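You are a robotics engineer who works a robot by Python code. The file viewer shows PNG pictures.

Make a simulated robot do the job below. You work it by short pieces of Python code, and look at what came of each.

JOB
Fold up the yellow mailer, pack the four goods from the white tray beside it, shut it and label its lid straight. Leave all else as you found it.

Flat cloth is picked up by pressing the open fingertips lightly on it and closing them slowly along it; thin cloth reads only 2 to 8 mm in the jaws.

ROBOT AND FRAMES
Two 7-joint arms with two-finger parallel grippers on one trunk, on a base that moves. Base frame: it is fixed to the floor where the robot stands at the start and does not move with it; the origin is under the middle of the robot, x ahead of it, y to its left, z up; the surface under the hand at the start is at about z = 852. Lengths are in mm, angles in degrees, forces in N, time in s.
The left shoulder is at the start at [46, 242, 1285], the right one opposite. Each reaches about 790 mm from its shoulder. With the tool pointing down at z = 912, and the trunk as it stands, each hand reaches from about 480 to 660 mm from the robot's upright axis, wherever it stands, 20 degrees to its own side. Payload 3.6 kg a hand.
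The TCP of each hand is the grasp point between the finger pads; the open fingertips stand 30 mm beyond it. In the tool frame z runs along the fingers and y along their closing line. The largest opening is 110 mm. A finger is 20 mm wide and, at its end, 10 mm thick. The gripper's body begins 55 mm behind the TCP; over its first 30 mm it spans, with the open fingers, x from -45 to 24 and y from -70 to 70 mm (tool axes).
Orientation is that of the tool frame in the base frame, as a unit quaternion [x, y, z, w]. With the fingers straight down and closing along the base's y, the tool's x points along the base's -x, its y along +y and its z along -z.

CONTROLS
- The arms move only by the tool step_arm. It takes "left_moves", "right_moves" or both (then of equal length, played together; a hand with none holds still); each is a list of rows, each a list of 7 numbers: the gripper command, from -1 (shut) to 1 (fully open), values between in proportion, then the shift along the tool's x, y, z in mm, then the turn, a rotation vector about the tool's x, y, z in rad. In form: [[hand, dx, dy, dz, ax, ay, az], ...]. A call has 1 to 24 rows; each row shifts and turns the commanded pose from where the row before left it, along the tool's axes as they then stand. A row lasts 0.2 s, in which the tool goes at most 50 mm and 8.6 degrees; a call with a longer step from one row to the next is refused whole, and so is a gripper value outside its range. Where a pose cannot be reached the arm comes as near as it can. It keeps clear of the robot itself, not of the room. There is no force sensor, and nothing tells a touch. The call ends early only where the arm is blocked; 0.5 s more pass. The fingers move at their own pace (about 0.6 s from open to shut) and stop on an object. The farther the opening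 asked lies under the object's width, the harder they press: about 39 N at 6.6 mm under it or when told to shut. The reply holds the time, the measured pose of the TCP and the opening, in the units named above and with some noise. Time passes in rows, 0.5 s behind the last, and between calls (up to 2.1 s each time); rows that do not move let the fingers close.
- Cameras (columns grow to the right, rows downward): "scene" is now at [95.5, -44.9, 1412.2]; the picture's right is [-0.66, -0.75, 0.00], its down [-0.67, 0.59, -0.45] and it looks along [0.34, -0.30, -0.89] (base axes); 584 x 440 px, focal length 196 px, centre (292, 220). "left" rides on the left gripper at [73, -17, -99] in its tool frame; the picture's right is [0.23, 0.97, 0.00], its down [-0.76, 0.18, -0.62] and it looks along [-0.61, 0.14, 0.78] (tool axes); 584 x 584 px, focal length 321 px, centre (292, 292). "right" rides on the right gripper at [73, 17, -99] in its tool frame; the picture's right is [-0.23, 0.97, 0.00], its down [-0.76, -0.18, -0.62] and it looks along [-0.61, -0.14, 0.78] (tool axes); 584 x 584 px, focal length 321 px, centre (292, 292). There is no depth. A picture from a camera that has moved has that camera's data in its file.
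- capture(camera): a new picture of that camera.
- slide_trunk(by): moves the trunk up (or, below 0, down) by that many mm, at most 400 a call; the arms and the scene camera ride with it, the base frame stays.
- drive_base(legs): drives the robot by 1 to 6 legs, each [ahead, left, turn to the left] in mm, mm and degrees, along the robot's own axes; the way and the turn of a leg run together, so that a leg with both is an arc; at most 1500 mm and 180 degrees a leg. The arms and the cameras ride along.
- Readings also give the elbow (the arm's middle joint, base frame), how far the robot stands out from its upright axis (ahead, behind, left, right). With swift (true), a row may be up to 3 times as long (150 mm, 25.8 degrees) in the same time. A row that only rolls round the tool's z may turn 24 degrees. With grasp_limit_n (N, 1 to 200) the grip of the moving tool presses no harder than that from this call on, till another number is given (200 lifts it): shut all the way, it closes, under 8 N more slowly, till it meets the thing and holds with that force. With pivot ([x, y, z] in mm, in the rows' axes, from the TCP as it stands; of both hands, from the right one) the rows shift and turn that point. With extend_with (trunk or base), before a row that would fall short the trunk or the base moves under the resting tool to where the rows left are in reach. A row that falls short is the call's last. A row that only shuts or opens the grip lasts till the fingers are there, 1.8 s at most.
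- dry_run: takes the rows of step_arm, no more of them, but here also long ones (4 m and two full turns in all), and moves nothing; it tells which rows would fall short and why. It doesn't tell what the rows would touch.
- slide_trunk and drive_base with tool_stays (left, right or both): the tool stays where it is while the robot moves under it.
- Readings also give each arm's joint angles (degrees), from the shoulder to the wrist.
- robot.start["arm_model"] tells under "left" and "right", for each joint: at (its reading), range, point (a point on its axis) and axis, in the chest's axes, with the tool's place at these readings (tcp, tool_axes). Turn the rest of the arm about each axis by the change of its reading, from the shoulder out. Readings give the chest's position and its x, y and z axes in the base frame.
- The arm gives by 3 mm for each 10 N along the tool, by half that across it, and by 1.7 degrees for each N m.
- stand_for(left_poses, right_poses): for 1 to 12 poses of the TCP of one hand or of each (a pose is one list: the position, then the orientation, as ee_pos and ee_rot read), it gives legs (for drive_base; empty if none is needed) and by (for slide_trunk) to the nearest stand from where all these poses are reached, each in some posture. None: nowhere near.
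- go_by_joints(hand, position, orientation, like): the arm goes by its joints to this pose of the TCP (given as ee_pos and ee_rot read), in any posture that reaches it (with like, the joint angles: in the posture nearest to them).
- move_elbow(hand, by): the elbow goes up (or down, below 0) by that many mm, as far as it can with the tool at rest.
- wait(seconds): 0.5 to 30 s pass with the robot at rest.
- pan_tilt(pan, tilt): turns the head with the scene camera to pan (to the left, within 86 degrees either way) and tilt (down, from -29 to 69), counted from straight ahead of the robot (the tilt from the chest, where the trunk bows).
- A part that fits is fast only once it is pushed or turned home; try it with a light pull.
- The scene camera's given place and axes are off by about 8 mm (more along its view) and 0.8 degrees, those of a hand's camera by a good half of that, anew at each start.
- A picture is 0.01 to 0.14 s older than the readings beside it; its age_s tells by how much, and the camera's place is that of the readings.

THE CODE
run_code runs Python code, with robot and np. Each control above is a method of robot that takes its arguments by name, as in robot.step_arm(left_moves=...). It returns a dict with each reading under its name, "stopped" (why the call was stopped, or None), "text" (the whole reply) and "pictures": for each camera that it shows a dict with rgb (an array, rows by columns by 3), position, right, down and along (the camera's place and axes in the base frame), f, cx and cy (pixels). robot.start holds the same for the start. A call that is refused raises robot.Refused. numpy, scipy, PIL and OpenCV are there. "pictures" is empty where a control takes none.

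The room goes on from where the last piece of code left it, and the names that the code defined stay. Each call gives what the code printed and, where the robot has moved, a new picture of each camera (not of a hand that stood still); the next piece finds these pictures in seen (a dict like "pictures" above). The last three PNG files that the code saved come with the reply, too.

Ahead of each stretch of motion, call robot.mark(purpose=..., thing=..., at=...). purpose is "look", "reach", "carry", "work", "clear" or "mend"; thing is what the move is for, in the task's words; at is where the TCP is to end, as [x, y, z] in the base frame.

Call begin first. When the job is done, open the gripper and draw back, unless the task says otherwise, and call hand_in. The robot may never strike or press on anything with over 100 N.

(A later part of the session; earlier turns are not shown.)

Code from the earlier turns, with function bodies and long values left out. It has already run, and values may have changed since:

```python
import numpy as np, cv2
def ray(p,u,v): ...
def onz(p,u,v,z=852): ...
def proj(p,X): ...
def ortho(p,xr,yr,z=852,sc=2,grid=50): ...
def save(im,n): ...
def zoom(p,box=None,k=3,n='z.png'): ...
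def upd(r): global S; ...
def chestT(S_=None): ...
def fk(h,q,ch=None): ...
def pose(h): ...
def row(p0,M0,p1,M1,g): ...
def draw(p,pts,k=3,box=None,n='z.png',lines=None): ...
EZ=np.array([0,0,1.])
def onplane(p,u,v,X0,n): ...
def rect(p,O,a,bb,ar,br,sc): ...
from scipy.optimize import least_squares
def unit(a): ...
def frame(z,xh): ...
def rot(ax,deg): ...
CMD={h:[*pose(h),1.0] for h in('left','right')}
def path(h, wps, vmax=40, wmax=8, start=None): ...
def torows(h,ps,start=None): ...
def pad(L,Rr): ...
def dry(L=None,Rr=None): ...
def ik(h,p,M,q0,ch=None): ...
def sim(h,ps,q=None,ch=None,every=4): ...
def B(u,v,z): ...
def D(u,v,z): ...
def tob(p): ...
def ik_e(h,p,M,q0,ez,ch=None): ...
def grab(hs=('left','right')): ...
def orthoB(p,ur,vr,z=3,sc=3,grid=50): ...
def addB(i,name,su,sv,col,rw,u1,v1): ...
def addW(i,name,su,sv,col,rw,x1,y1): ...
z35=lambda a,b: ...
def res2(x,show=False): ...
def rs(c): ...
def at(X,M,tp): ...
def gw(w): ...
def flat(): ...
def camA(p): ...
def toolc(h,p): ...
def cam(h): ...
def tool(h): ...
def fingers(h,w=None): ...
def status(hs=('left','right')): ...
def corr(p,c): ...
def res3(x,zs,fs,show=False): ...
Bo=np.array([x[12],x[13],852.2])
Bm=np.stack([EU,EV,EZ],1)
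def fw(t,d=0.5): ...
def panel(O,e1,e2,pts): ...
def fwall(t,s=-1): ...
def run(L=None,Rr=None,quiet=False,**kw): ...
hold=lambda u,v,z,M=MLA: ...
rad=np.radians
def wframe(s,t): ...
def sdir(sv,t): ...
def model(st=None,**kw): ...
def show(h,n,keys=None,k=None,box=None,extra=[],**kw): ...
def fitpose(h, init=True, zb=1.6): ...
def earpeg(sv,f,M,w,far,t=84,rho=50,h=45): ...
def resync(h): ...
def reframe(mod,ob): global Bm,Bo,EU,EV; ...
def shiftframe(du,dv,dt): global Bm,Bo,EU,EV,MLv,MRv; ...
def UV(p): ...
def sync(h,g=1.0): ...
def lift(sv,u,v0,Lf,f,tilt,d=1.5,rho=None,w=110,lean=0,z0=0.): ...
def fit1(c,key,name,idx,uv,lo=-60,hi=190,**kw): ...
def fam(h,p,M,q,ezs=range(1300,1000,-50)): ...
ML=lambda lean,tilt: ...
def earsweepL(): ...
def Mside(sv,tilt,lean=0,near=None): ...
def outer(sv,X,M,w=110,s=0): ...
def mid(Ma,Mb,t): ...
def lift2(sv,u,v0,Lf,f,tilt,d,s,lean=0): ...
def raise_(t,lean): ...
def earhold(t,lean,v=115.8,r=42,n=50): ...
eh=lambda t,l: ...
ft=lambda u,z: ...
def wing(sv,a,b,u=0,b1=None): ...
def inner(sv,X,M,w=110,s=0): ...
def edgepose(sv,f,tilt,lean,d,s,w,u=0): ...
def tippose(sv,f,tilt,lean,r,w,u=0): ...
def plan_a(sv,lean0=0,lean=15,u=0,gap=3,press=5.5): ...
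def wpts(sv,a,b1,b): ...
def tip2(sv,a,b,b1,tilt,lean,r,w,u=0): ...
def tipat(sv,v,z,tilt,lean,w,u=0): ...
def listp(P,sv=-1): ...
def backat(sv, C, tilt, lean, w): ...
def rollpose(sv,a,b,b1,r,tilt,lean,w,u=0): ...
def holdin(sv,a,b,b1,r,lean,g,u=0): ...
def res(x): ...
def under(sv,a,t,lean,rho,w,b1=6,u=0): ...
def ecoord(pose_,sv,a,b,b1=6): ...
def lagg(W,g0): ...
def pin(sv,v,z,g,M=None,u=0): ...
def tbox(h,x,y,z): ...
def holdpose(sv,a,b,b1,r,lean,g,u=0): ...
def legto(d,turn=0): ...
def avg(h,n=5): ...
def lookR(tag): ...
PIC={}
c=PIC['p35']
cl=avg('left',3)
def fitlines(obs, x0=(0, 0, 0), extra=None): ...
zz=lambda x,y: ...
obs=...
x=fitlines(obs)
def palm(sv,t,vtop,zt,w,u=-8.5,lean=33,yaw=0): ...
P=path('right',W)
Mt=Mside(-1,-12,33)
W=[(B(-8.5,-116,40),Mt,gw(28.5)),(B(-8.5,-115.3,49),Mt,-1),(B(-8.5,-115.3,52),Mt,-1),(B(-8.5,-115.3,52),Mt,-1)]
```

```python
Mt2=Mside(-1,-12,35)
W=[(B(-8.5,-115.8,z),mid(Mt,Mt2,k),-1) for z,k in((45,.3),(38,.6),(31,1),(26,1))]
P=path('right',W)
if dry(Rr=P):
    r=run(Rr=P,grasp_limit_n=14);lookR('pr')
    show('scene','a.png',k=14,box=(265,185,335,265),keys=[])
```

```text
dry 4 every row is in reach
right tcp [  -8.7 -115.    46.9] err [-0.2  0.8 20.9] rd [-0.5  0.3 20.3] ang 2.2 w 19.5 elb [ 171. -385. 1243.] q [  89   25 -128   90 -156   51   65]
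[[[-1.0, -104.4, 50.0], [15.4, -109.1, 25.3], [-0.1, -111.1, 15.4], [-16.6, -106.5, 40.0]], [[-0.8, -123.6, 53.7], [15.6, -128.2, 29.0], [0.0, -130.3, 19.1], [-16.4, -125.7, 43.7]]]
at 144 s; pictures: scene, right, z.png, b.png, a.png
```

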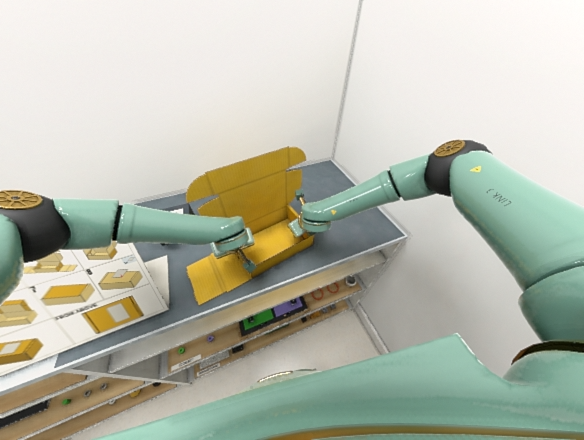

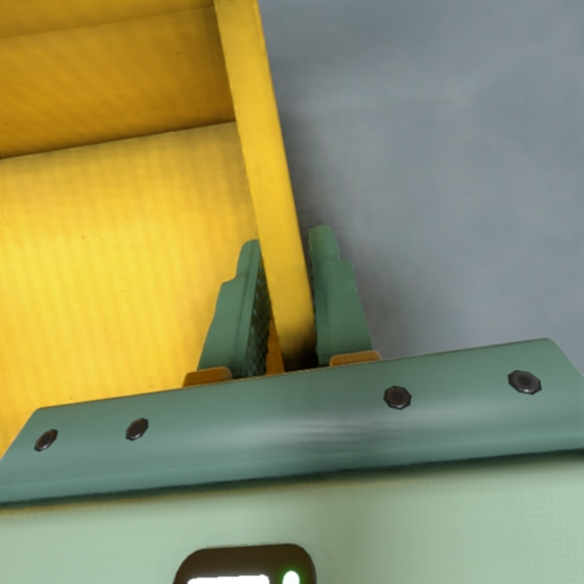

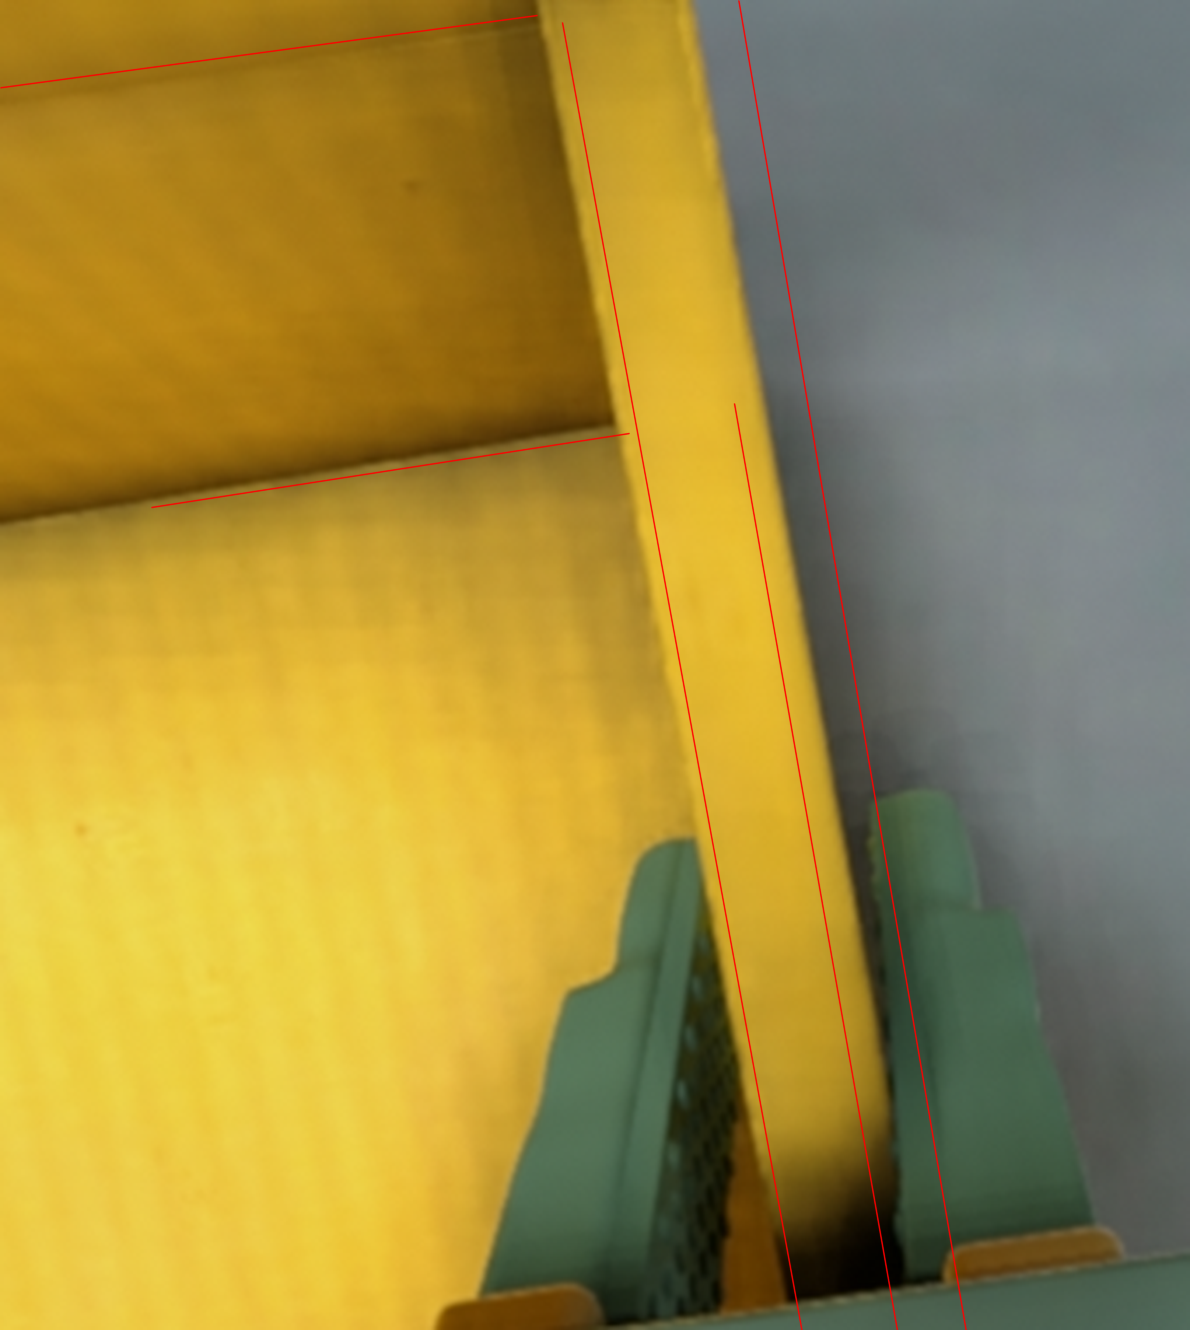

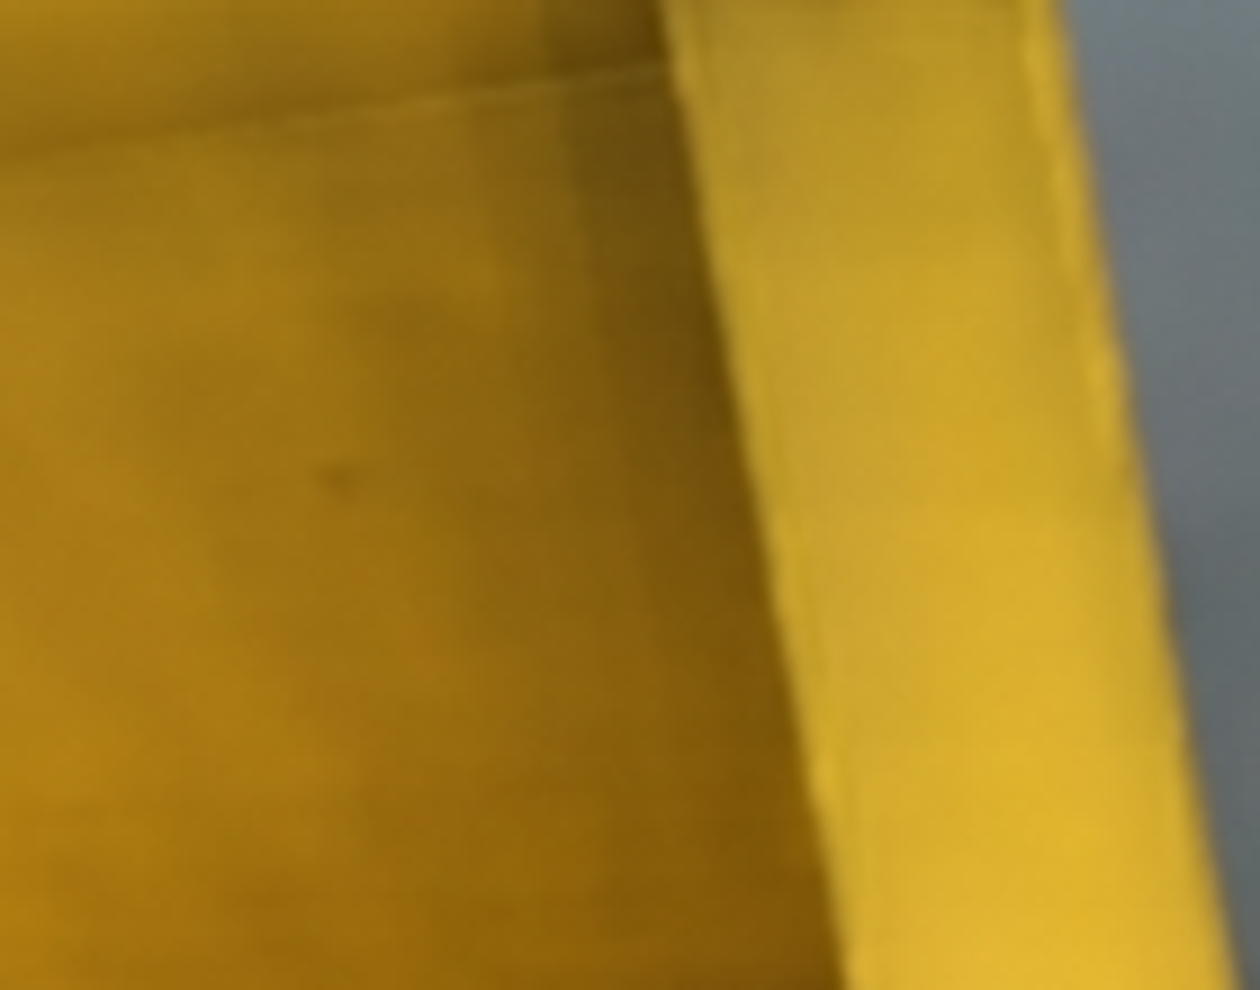

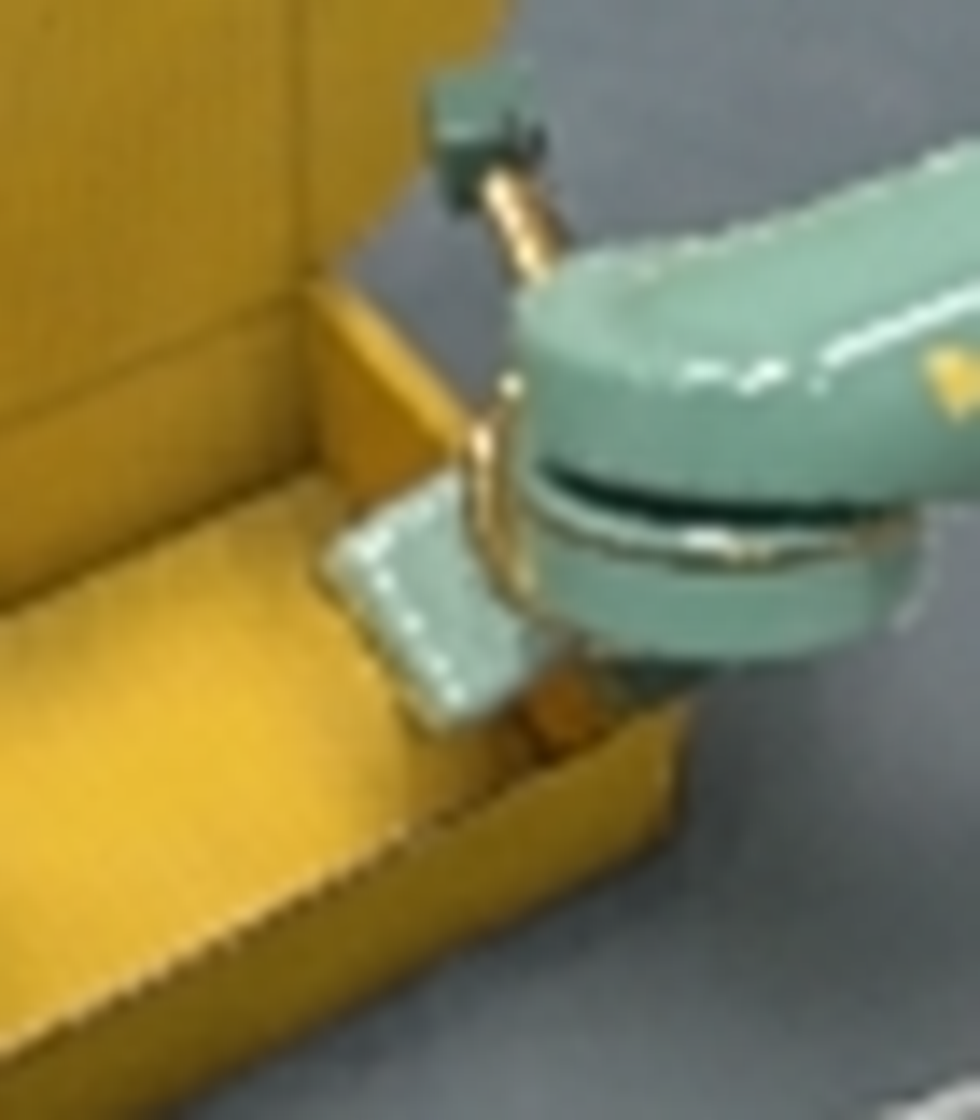

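```python
def onu(c,px,u):
    o=tob(c['position']);d=Bm.T@ray(c,*px);return o+d*(u-o[0])/d[0]
z9=lambda x,y:(140+x/9,y/9)
for tag,pts in(('p35',[(640,125),(305,150),(283,170),(300,272),(0,388),(160,690)]),('sq',[(1020,88),(735,15),(700,40),(712,148),(0,245),(372,540)]),('pr',[(672,62),(0,155),(338,478)]),('p55',[(600,2),(0,68),(283,410)])):
    c=PIC[tag];print(tag,'cam',tob(c['position']).round(1))
    if len(pts)==6: print('  strip',[onu(c,z9(*p),73.5)[1:].round(1).tolist() for p in pts[:3]])
    print('  crease,speck',[onu(c,z9(*p),74.3)[1:].round(1).tolist() for p in pts[-3:]])
for tag,px,ft in(('p35',(197,883),(250,562)),('sq',(104,827),(300,482)),('pr',(81,829),(300,473)),('p55',(56,813),(300,449))):
    c=PIC[tag];print(tag,'floor speck',tob(onz(c,*zz(*px),Bo[2]+2.7)).round(1),'foot',tob(onz(c,*zz(*ft),Bo[2]+2.7)).round(1))
cs=avg('scene',8);zoom(cs,(285,205,325,255),24,'a.png')
```

```text
p35 cam [   1.3 -132.1  168.4]
  strip [[-117.4, 73.7], [-108.0, 77.5], [-107.1, 77.1]]
  crease,speck [[-105.3, 72.3], [-94.7, 72.5], [-91.2, 56.6]]
sq cam [   1.4 -109.5  175. ]
  strip [[-118.2, 78.0], [-109.8, 82.2], [-108.7, 81.5]]
  crease,speck [[-108.4, 76.3], [-85.9, 76.4], [-93.2, 60.4]]
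pr cam [   1.5 -109.6  168.9]
  crease,speck [[-107.2, 75.0], [-86.9, 74.9], [-92.5, 59.3]]
p55 cam [   3.6 -108.8  167.4]
  crease,speck [[-105.0, 72.9], [-87.5, 73.4], [-91.0, 57.6]]
p35 floor speck [ 32.1 -20.2   2.7] foot [ 75.2 -44.6   2.7]
sq floor speck [ 33.5 -21.7   2.7] foot [ 76.9 -59.7   2.7]
pr floor speck [ 33.3 -21.1   2.7] foot [ 76.5 -60.9   2.7]
p55 floor speck [ 32.6 -19.7   2.7] foot [ 75.  -62.6   2.7]
at 144 s; pictures: a.png
```

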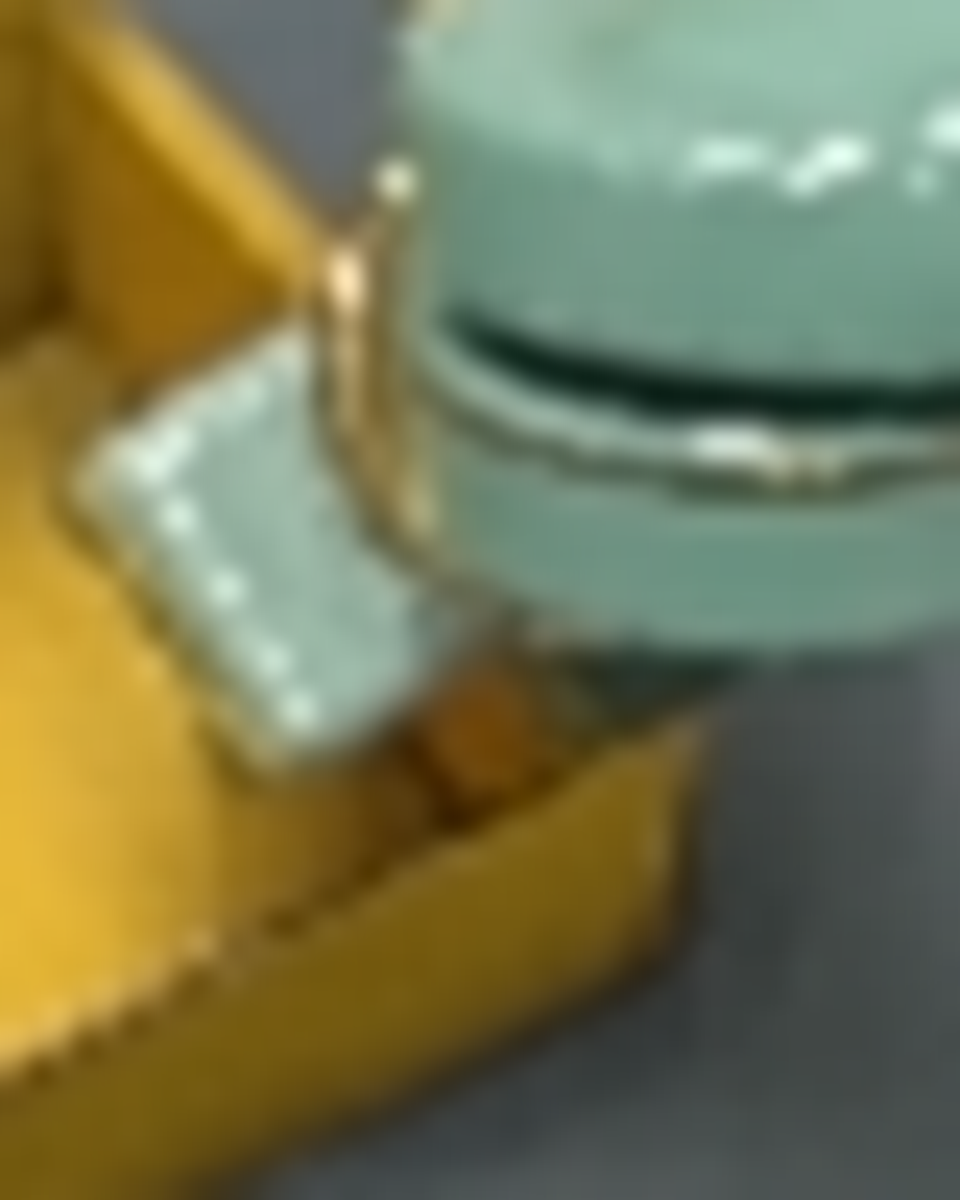

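```python
Mt3=Mside(-1,-11,28)
W=[(B(-8,-115.8,42),Mside(-1,-12,33),-1),(B(-3.5,-115.5,48),Mt3,-1),(B(-2.5,-115.8,40),Mt3,-1),(B(-2,-116,32),Mt3,-1),(B(-2,-116,25),Mt3,-1)]
P=path('right',W)
if dry(Rr=P):
    r=run(Rr=P,grasp_limit_n=11);lookR('l26')
    cs=avg('scene',4);zoom(cs,(275,190,335,260),16,'a.png')
```

```text
dry 5 every row is in reach
right tcp [  -2.1 -116.8   40.4] err [-0.1 -0.8 15.4] rd [-2.2 -0.7 15.7] ang 1.6 w 20.2 elb [ 183. -373. 1243.] q [  90   22 -129   84 -141   49   55]
[[[6.1, -106.0, 42.6], [19.6, -110.5, 16.2], [3.0, -112.2, 8.0], [-10.5, -107.6, 34.4]], [[6.4, -125.8, 46.2], [19.9, -130.4, 19.8], [3.3, -132.1, 11.6], [-10.2, -127.5, 38.0]]]
at 145 s; pictures: scene, right, z.png, b.png, a.png
```

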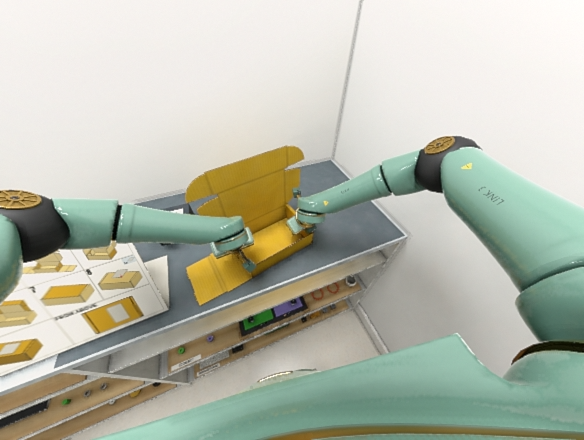

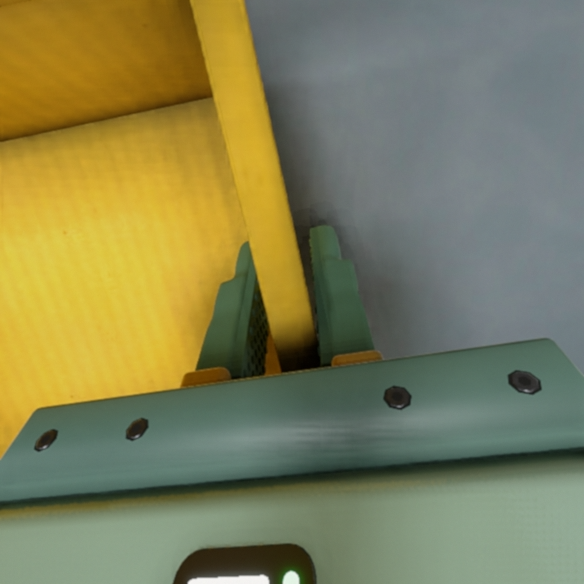

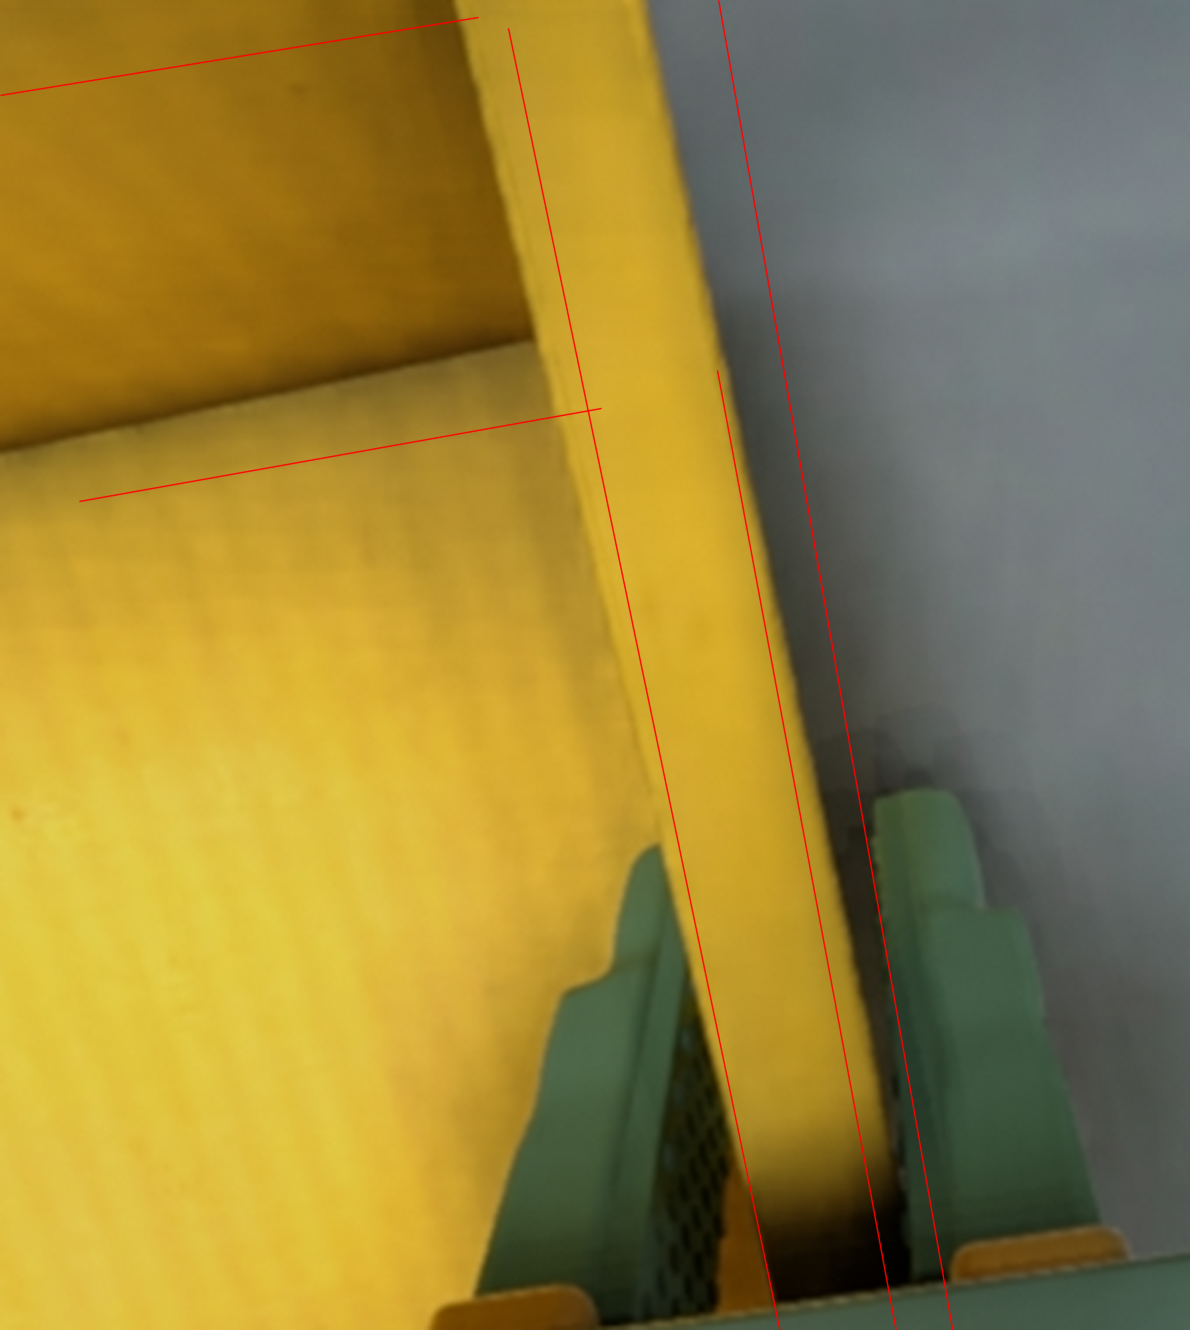

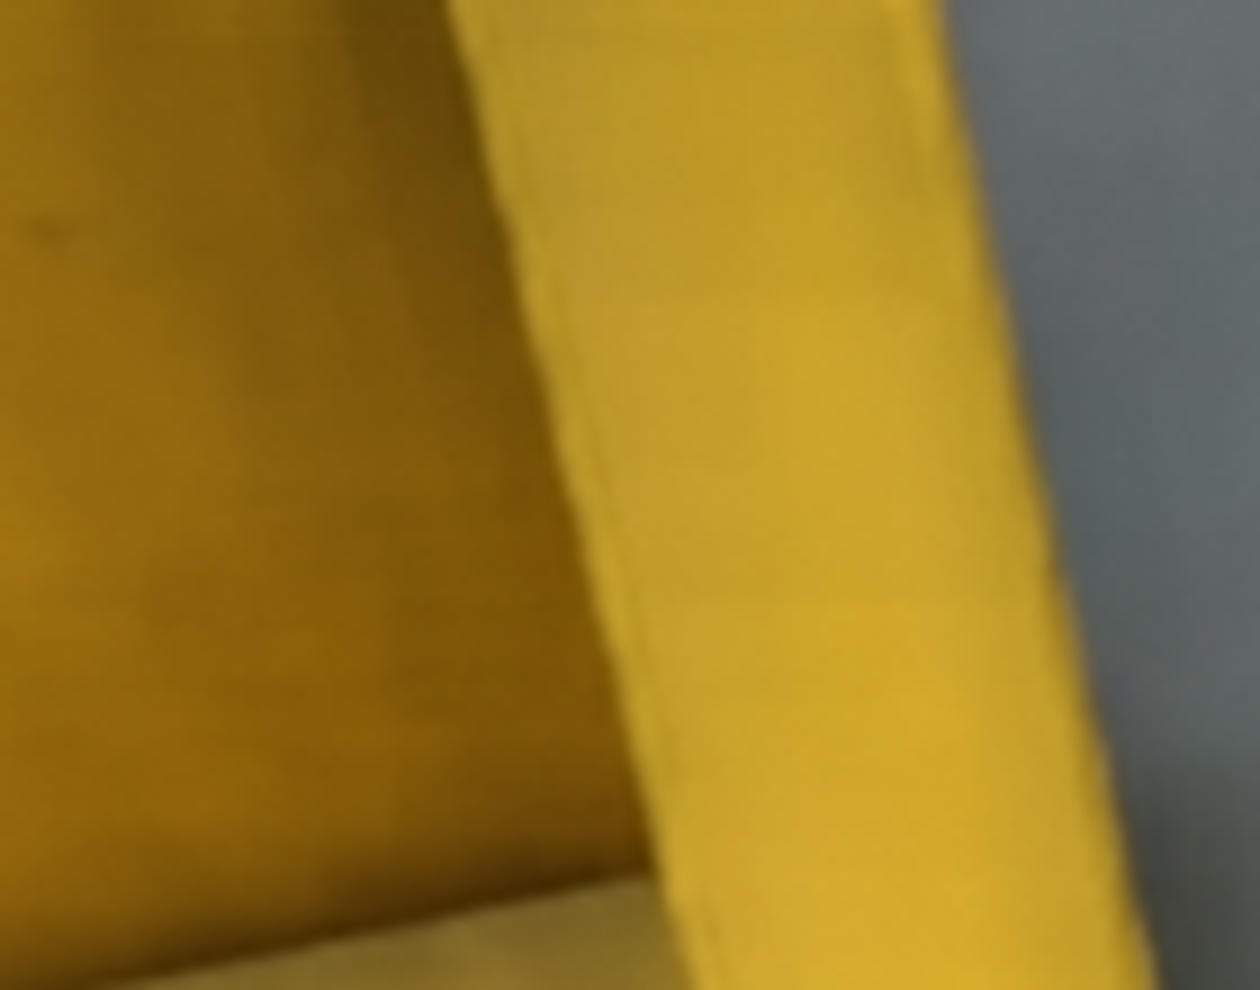

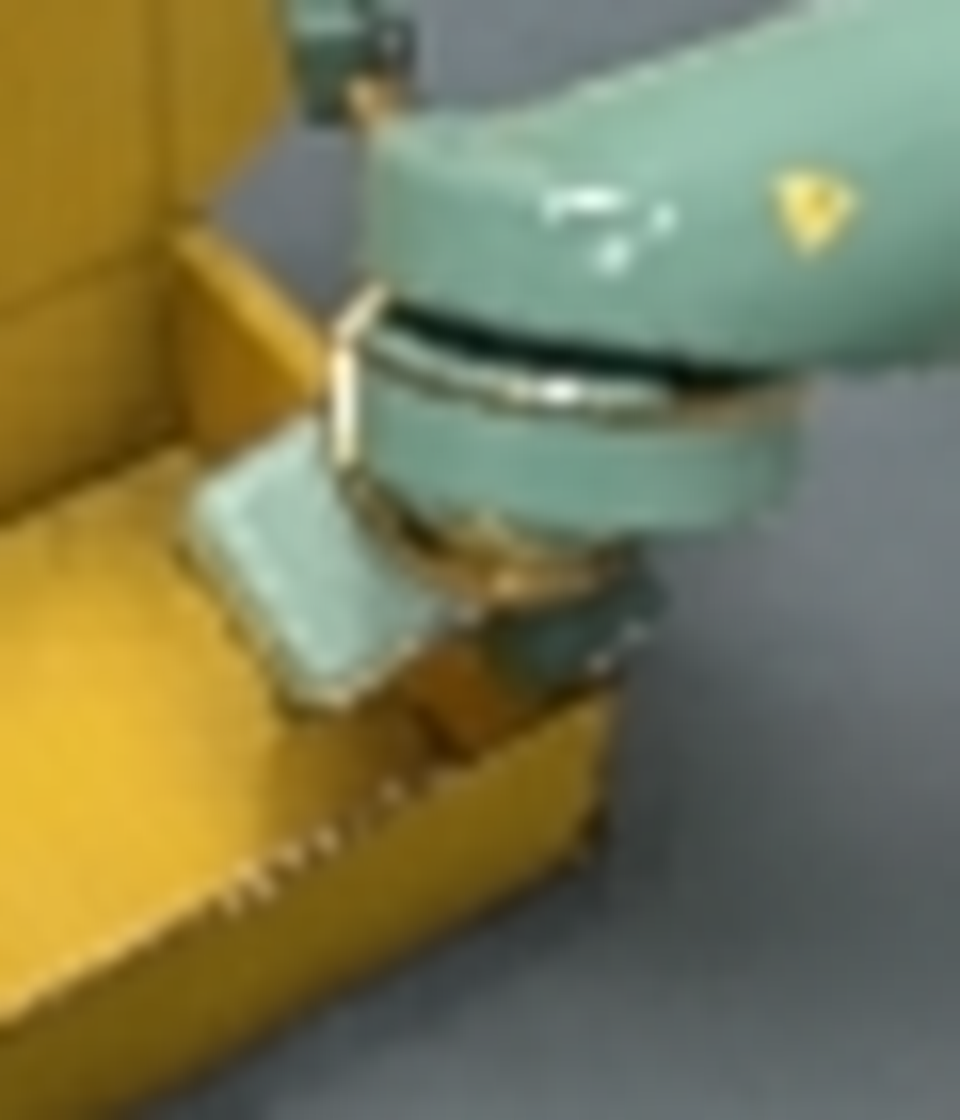

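```python
c=PIC['l26']
x=fitlines([(c,zz(0,452),'u',75,2.7),(c,zz(280,392),'u',75,2.7),(c,zz(535,340),'u',75,2.7),(c,zz(17,814),'v',-21.0,2.7)]);shiftframe(*x)
pL,ML,_=CMD['left']
Ml=Mside(1,42,-5);pl=B(-15,8,92)
W=[(pL+EZ*5,ML,gw(22)),(pL+EZ*7,ML,gw(22)),(pL+D(-12,0,42),ML,gw(22)),(B(-5,105,122),Mside(1,10,14),gw(22)),(B(-15,45,112),Mside(1,32,0),gw(22)),(pl,Ml,gw(22))]
P=path('left',W);listp(P,1);q=sim('left',P,every=3);print([tob(p+M@np.array([73,-17,-99])).round(0) for p,M,g in P[-2:]])
dry(L=P)
```

```text
fit [ 6.12 -0.79  1.75] res [-0.   0.1 -0.1  0. ]
[ 19.2 120.7  45.8] w 22 outer [ 33.2 130.   18.7] inner [ 30.4 108.2  18.7] cam [-102.  119.   84.]
[ 19.2 120.7  47.8] w 22 outer [ 33.2 130.   20.7] inner [ 30.4 108.2  20.7] cam [-102.  119.   86.]
[  7.2 120.7  82.8] w 22 outer [ 21.2 130.   55.7] inner [ 18.4 108.2  55.7] cam [-114.  119.  121.]
[  3.1 115.5  95.9] w 22 outer [ 14.9 123.7  67.4] inner [ 13.  101.9  68.7] cam [-115.  112.  142.]
[ -0.9 110.2 108.9] w 22 outer [  8.6 117.3  79.3] inner [ 7.6 95.5 81.9] cam [-116.  105.  163.]
[ -5. 105. 122.] w 22 outer [  2.3 110.8  91.4] inner [ 2.3 89.1 95.2] cam [-116.   99.  184.]
[ -7.5  90.  119.5] w 22 outer [-1.9 92.7 88.2] inner [-2.1 71.5 94. ] cam [-115.   92.  188.]
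[-10.  75. 117.] w 22 outer [-6.2 74.6 85.3] inner [-6.5 54.  93.2] cam [-113.   86.  191.]
[-12.5  60.  114.5] w 22 outer [-10.6  56.5  82.8] inner [-10.8  36.8  92.6] cam [-111.   81.  193.]
[-15.  45. 112.] w 22 outer [-15.   38.4  80.7] inner [-15.   19.8  92.4] cam [-108.   76.  193.]
[-15.   26.5 102. ] w 22 outer [-16.3  17.2  71.4] inner [-16.3  -0.3  84.7] cam [-104.   67.  183.]
[-15.   8.  92.] w 22 outer [-17.6  -3.8  62.4] inner [-17.6 -20.2  77.2] cam [-100.   57.  172.]
left 2 [  93.   14. -122.   95. -144.   76.  -91.] e 0.0 elbow [ 351.  186. 1261.] wrist [ 318.  -57. 1107.]
left 5 [  93.   20. -112.   97. -132.   73.  -92.] e 0.0 elbow [ 356.  216. 1266.] wrist [ 340.  -51. 1156.]
left 8 [  83.   23. -102.   92. -123.   56.  -99.] e 0.0 elbow [ 352.  233. 1220.] wrist [ 366.  -43. 1136.]
left 11 [  71.   19.  -93.   78. -104.   41. -119.] e 0.1 elbow [ 333.  219. 1165.] wrist [ 392.  -53. 1085.]
[array([-84.,  74., 194.]), array([-79.,  66., 181.])]
dry 12 every row is in reach
at 145 s; pictures: scene
```

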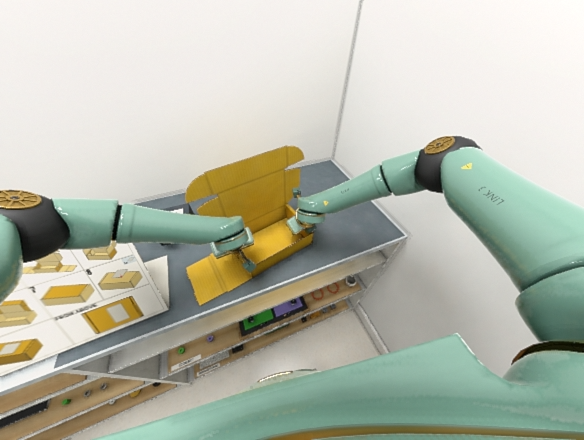

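```python
W=[(pL+EZ*5,ML,gw(22)),(pL+EZ*8,ML,gw(22)),(pL+D(-14,0,46),ML,gw(22)),(B(-2,116,122),Mside(1,5,18),gw(22)),(B(-15,45,114),Mside(1,30,2),gw(22)),(pl,Ml,gw(22))]
P=path('left',W,wmax=8.5)
robot.mark(purpose='look',thing='tabs of the right inner wall',at=pl.tolist())
run(L=P)
cl=avg('left',6);PIC['L1']=cl;zoom(cl,(0,0,420,380),3.5,'c.png')
show('scene','a.png',box=(170,130,420,330))
```

```text
left tcp [-16.8   7.4  97.7] err [-1.8 -0.6  5.7] rd [-2.7 -2.3  6. ] ang 0.6 w 22.1 elb [ 290.  277. 1168.] q [  72   19  -93   79 -104   41 -118]
at 148 s; pictures: scene, left, c.png, a.png
```

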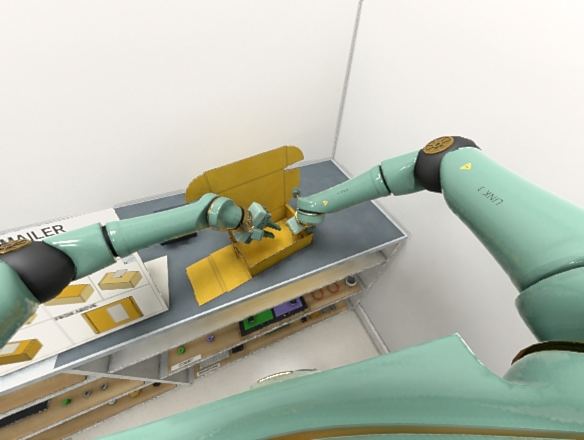

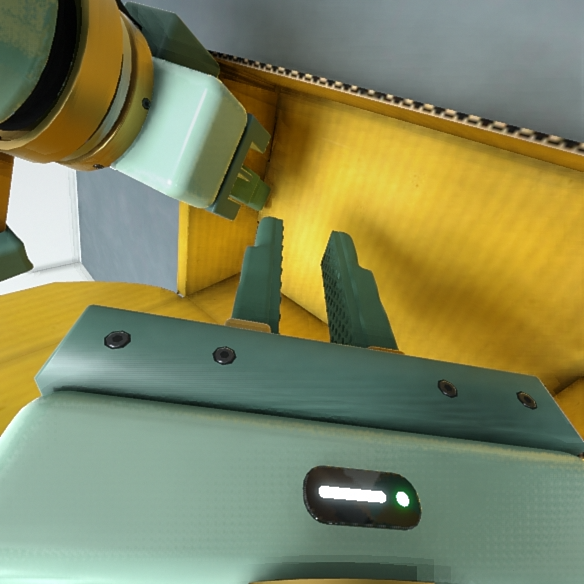

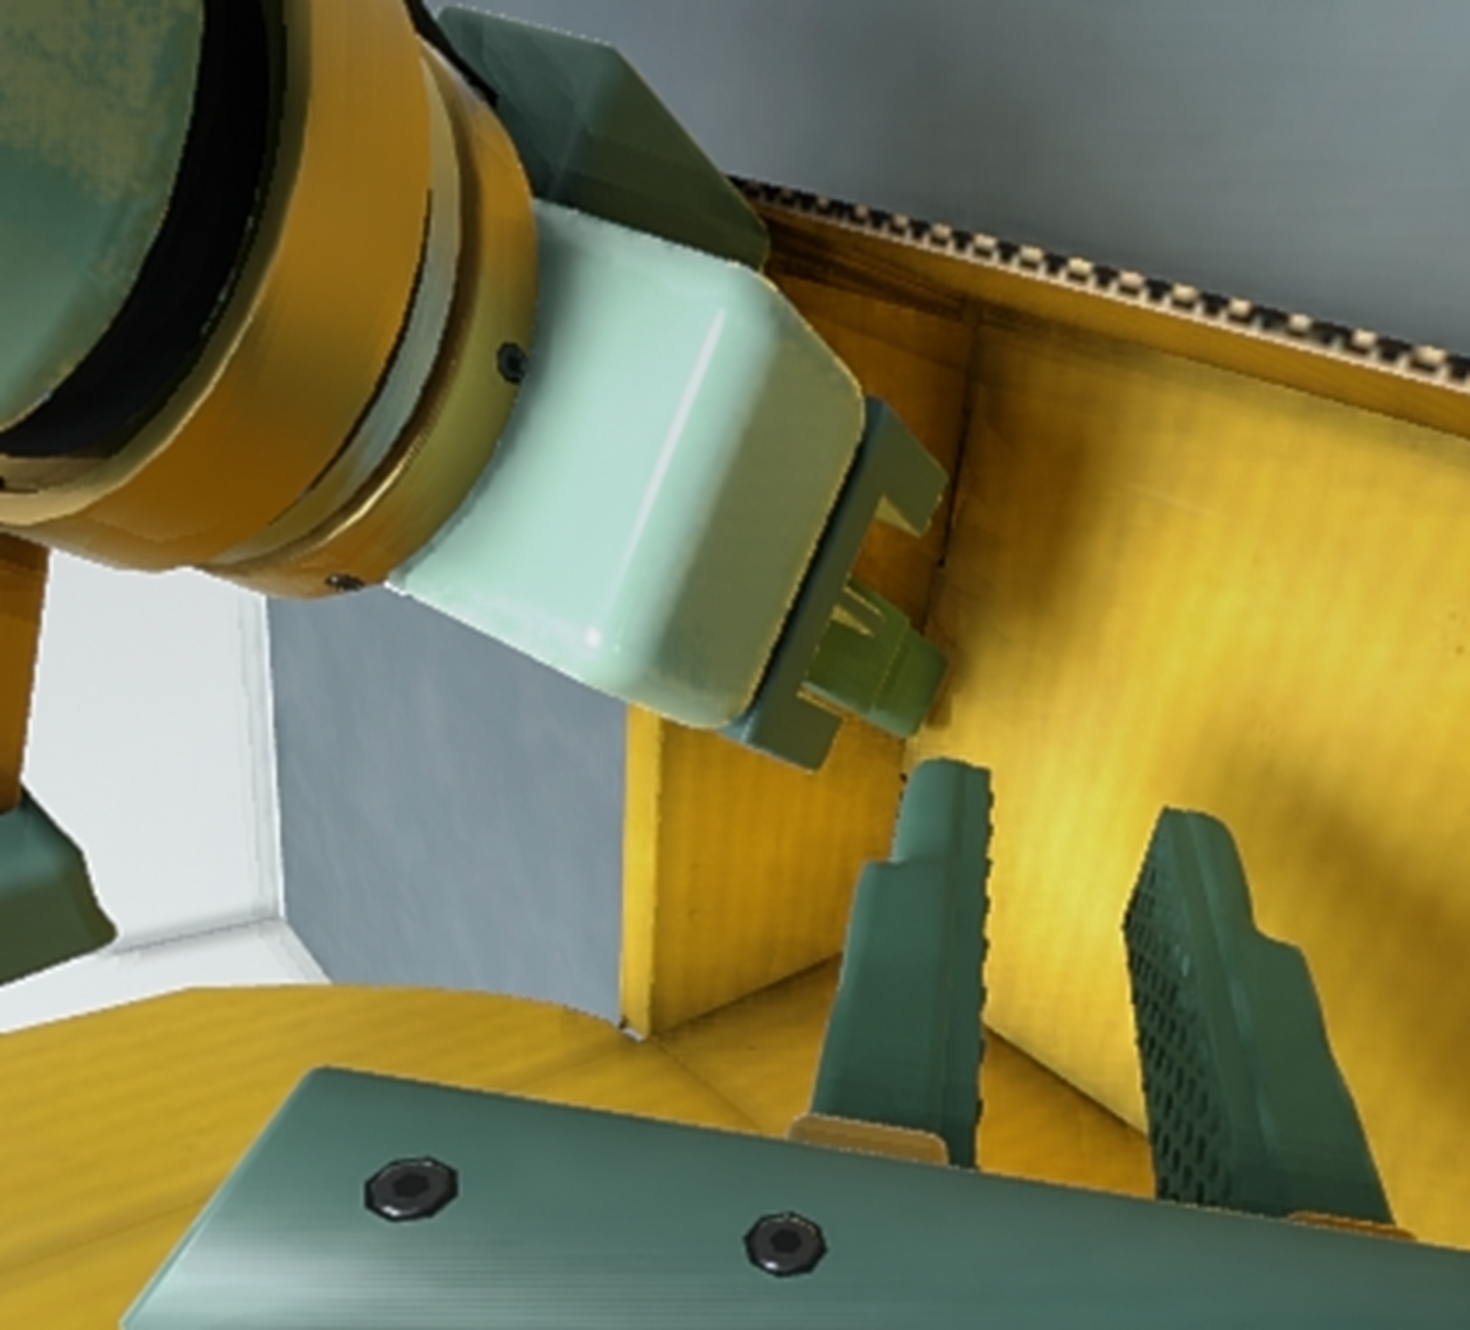

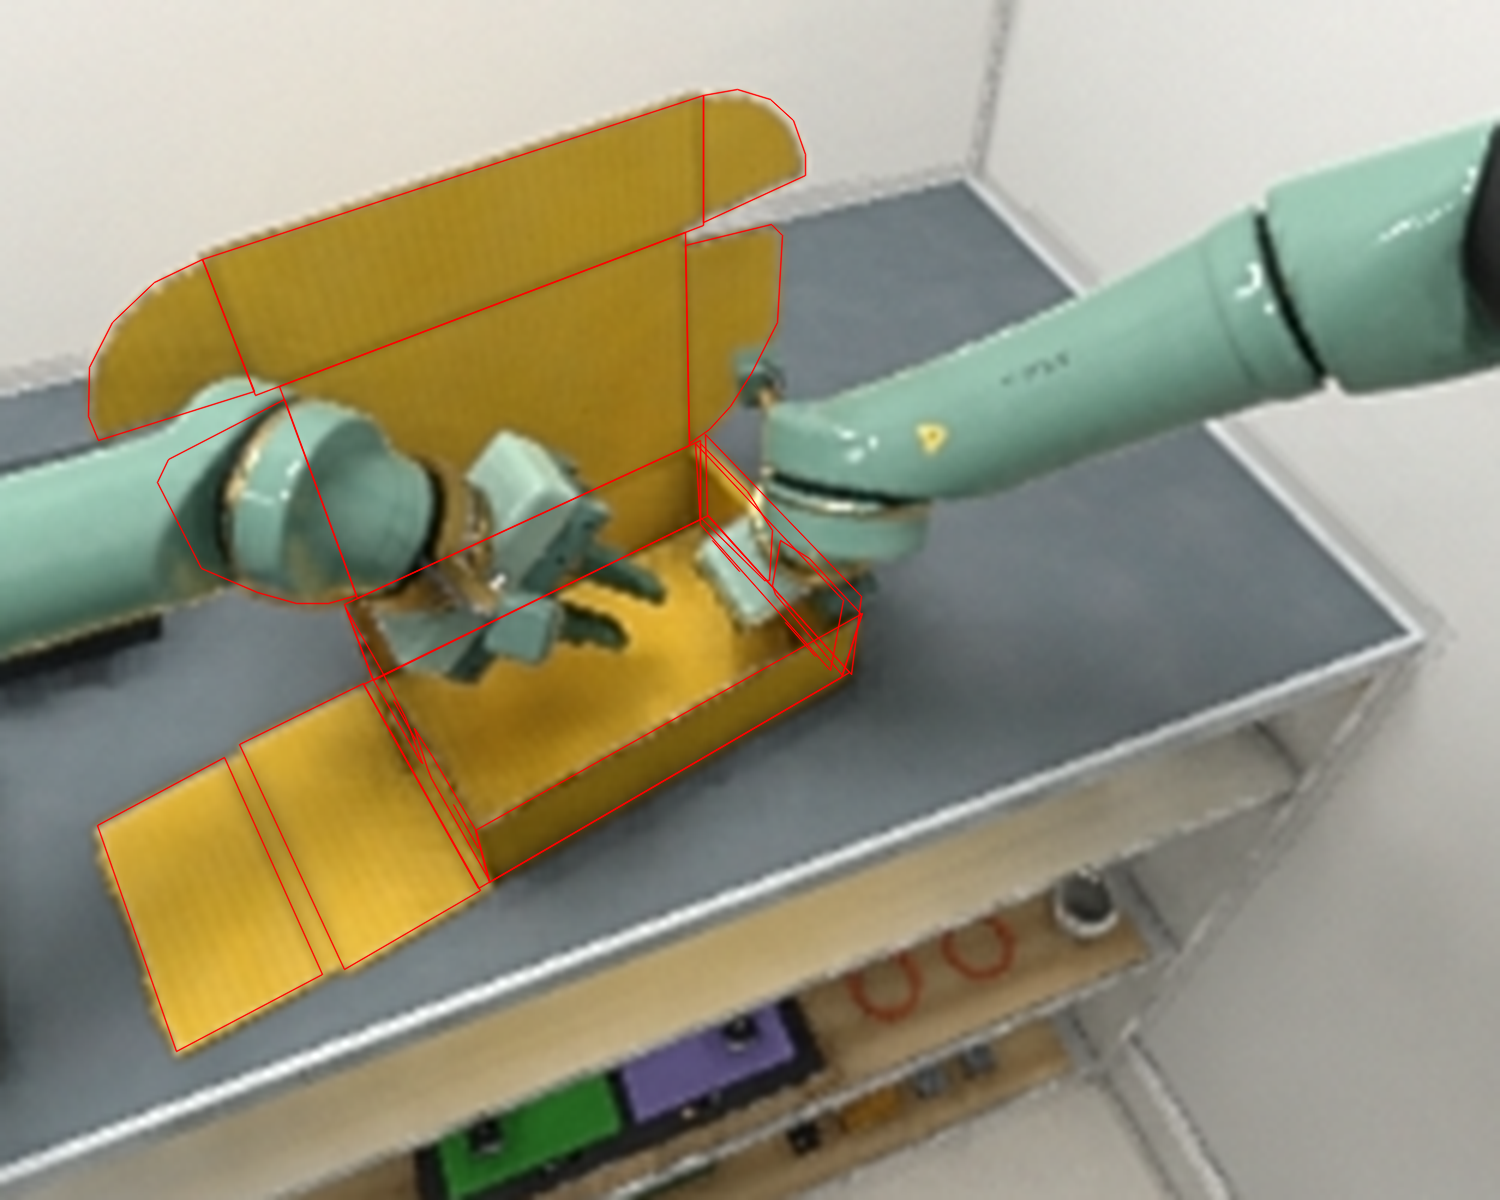

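```python
sync('left',1.0)
zoom(cl,(235,70,305,240),9,'a.png')
zoom(cl,(160,240,250,320),12,'b.png')
zoom(cl,(190,30,290,120),12,'c.png')
print(tob(cl['position']))
def onv(c,px,v):
    o=tob(c['position']);d=Bm.T@ray(c,*px);return o+d*(v-o[1])/d[1]
for nm,px in (('foot front',(968/3.5,385/3.5)),('foot mid',(945/3.5,565/3.5)),('foot back',(903/3.5,778/3.5))): print(nm,tob(onz(cl,*px,Bo[2]+2.7)).round(1))
for nm,px in (('block edge',(768/3.5,245/3.5)),): print(nm,onv(cl,px,-95).round(1))
```

```text
[-82.79660499  65.60099646 195.77228888]
foot front [ -62.  -109.4    2.7]
foot mid [ -27.4 -107.3    2.7]
foot back [  23.3 -108.9    2.7]
block edge [-78.  -95.   66.9]
at 148 s; pictures: a.png, b.png, c.png
```

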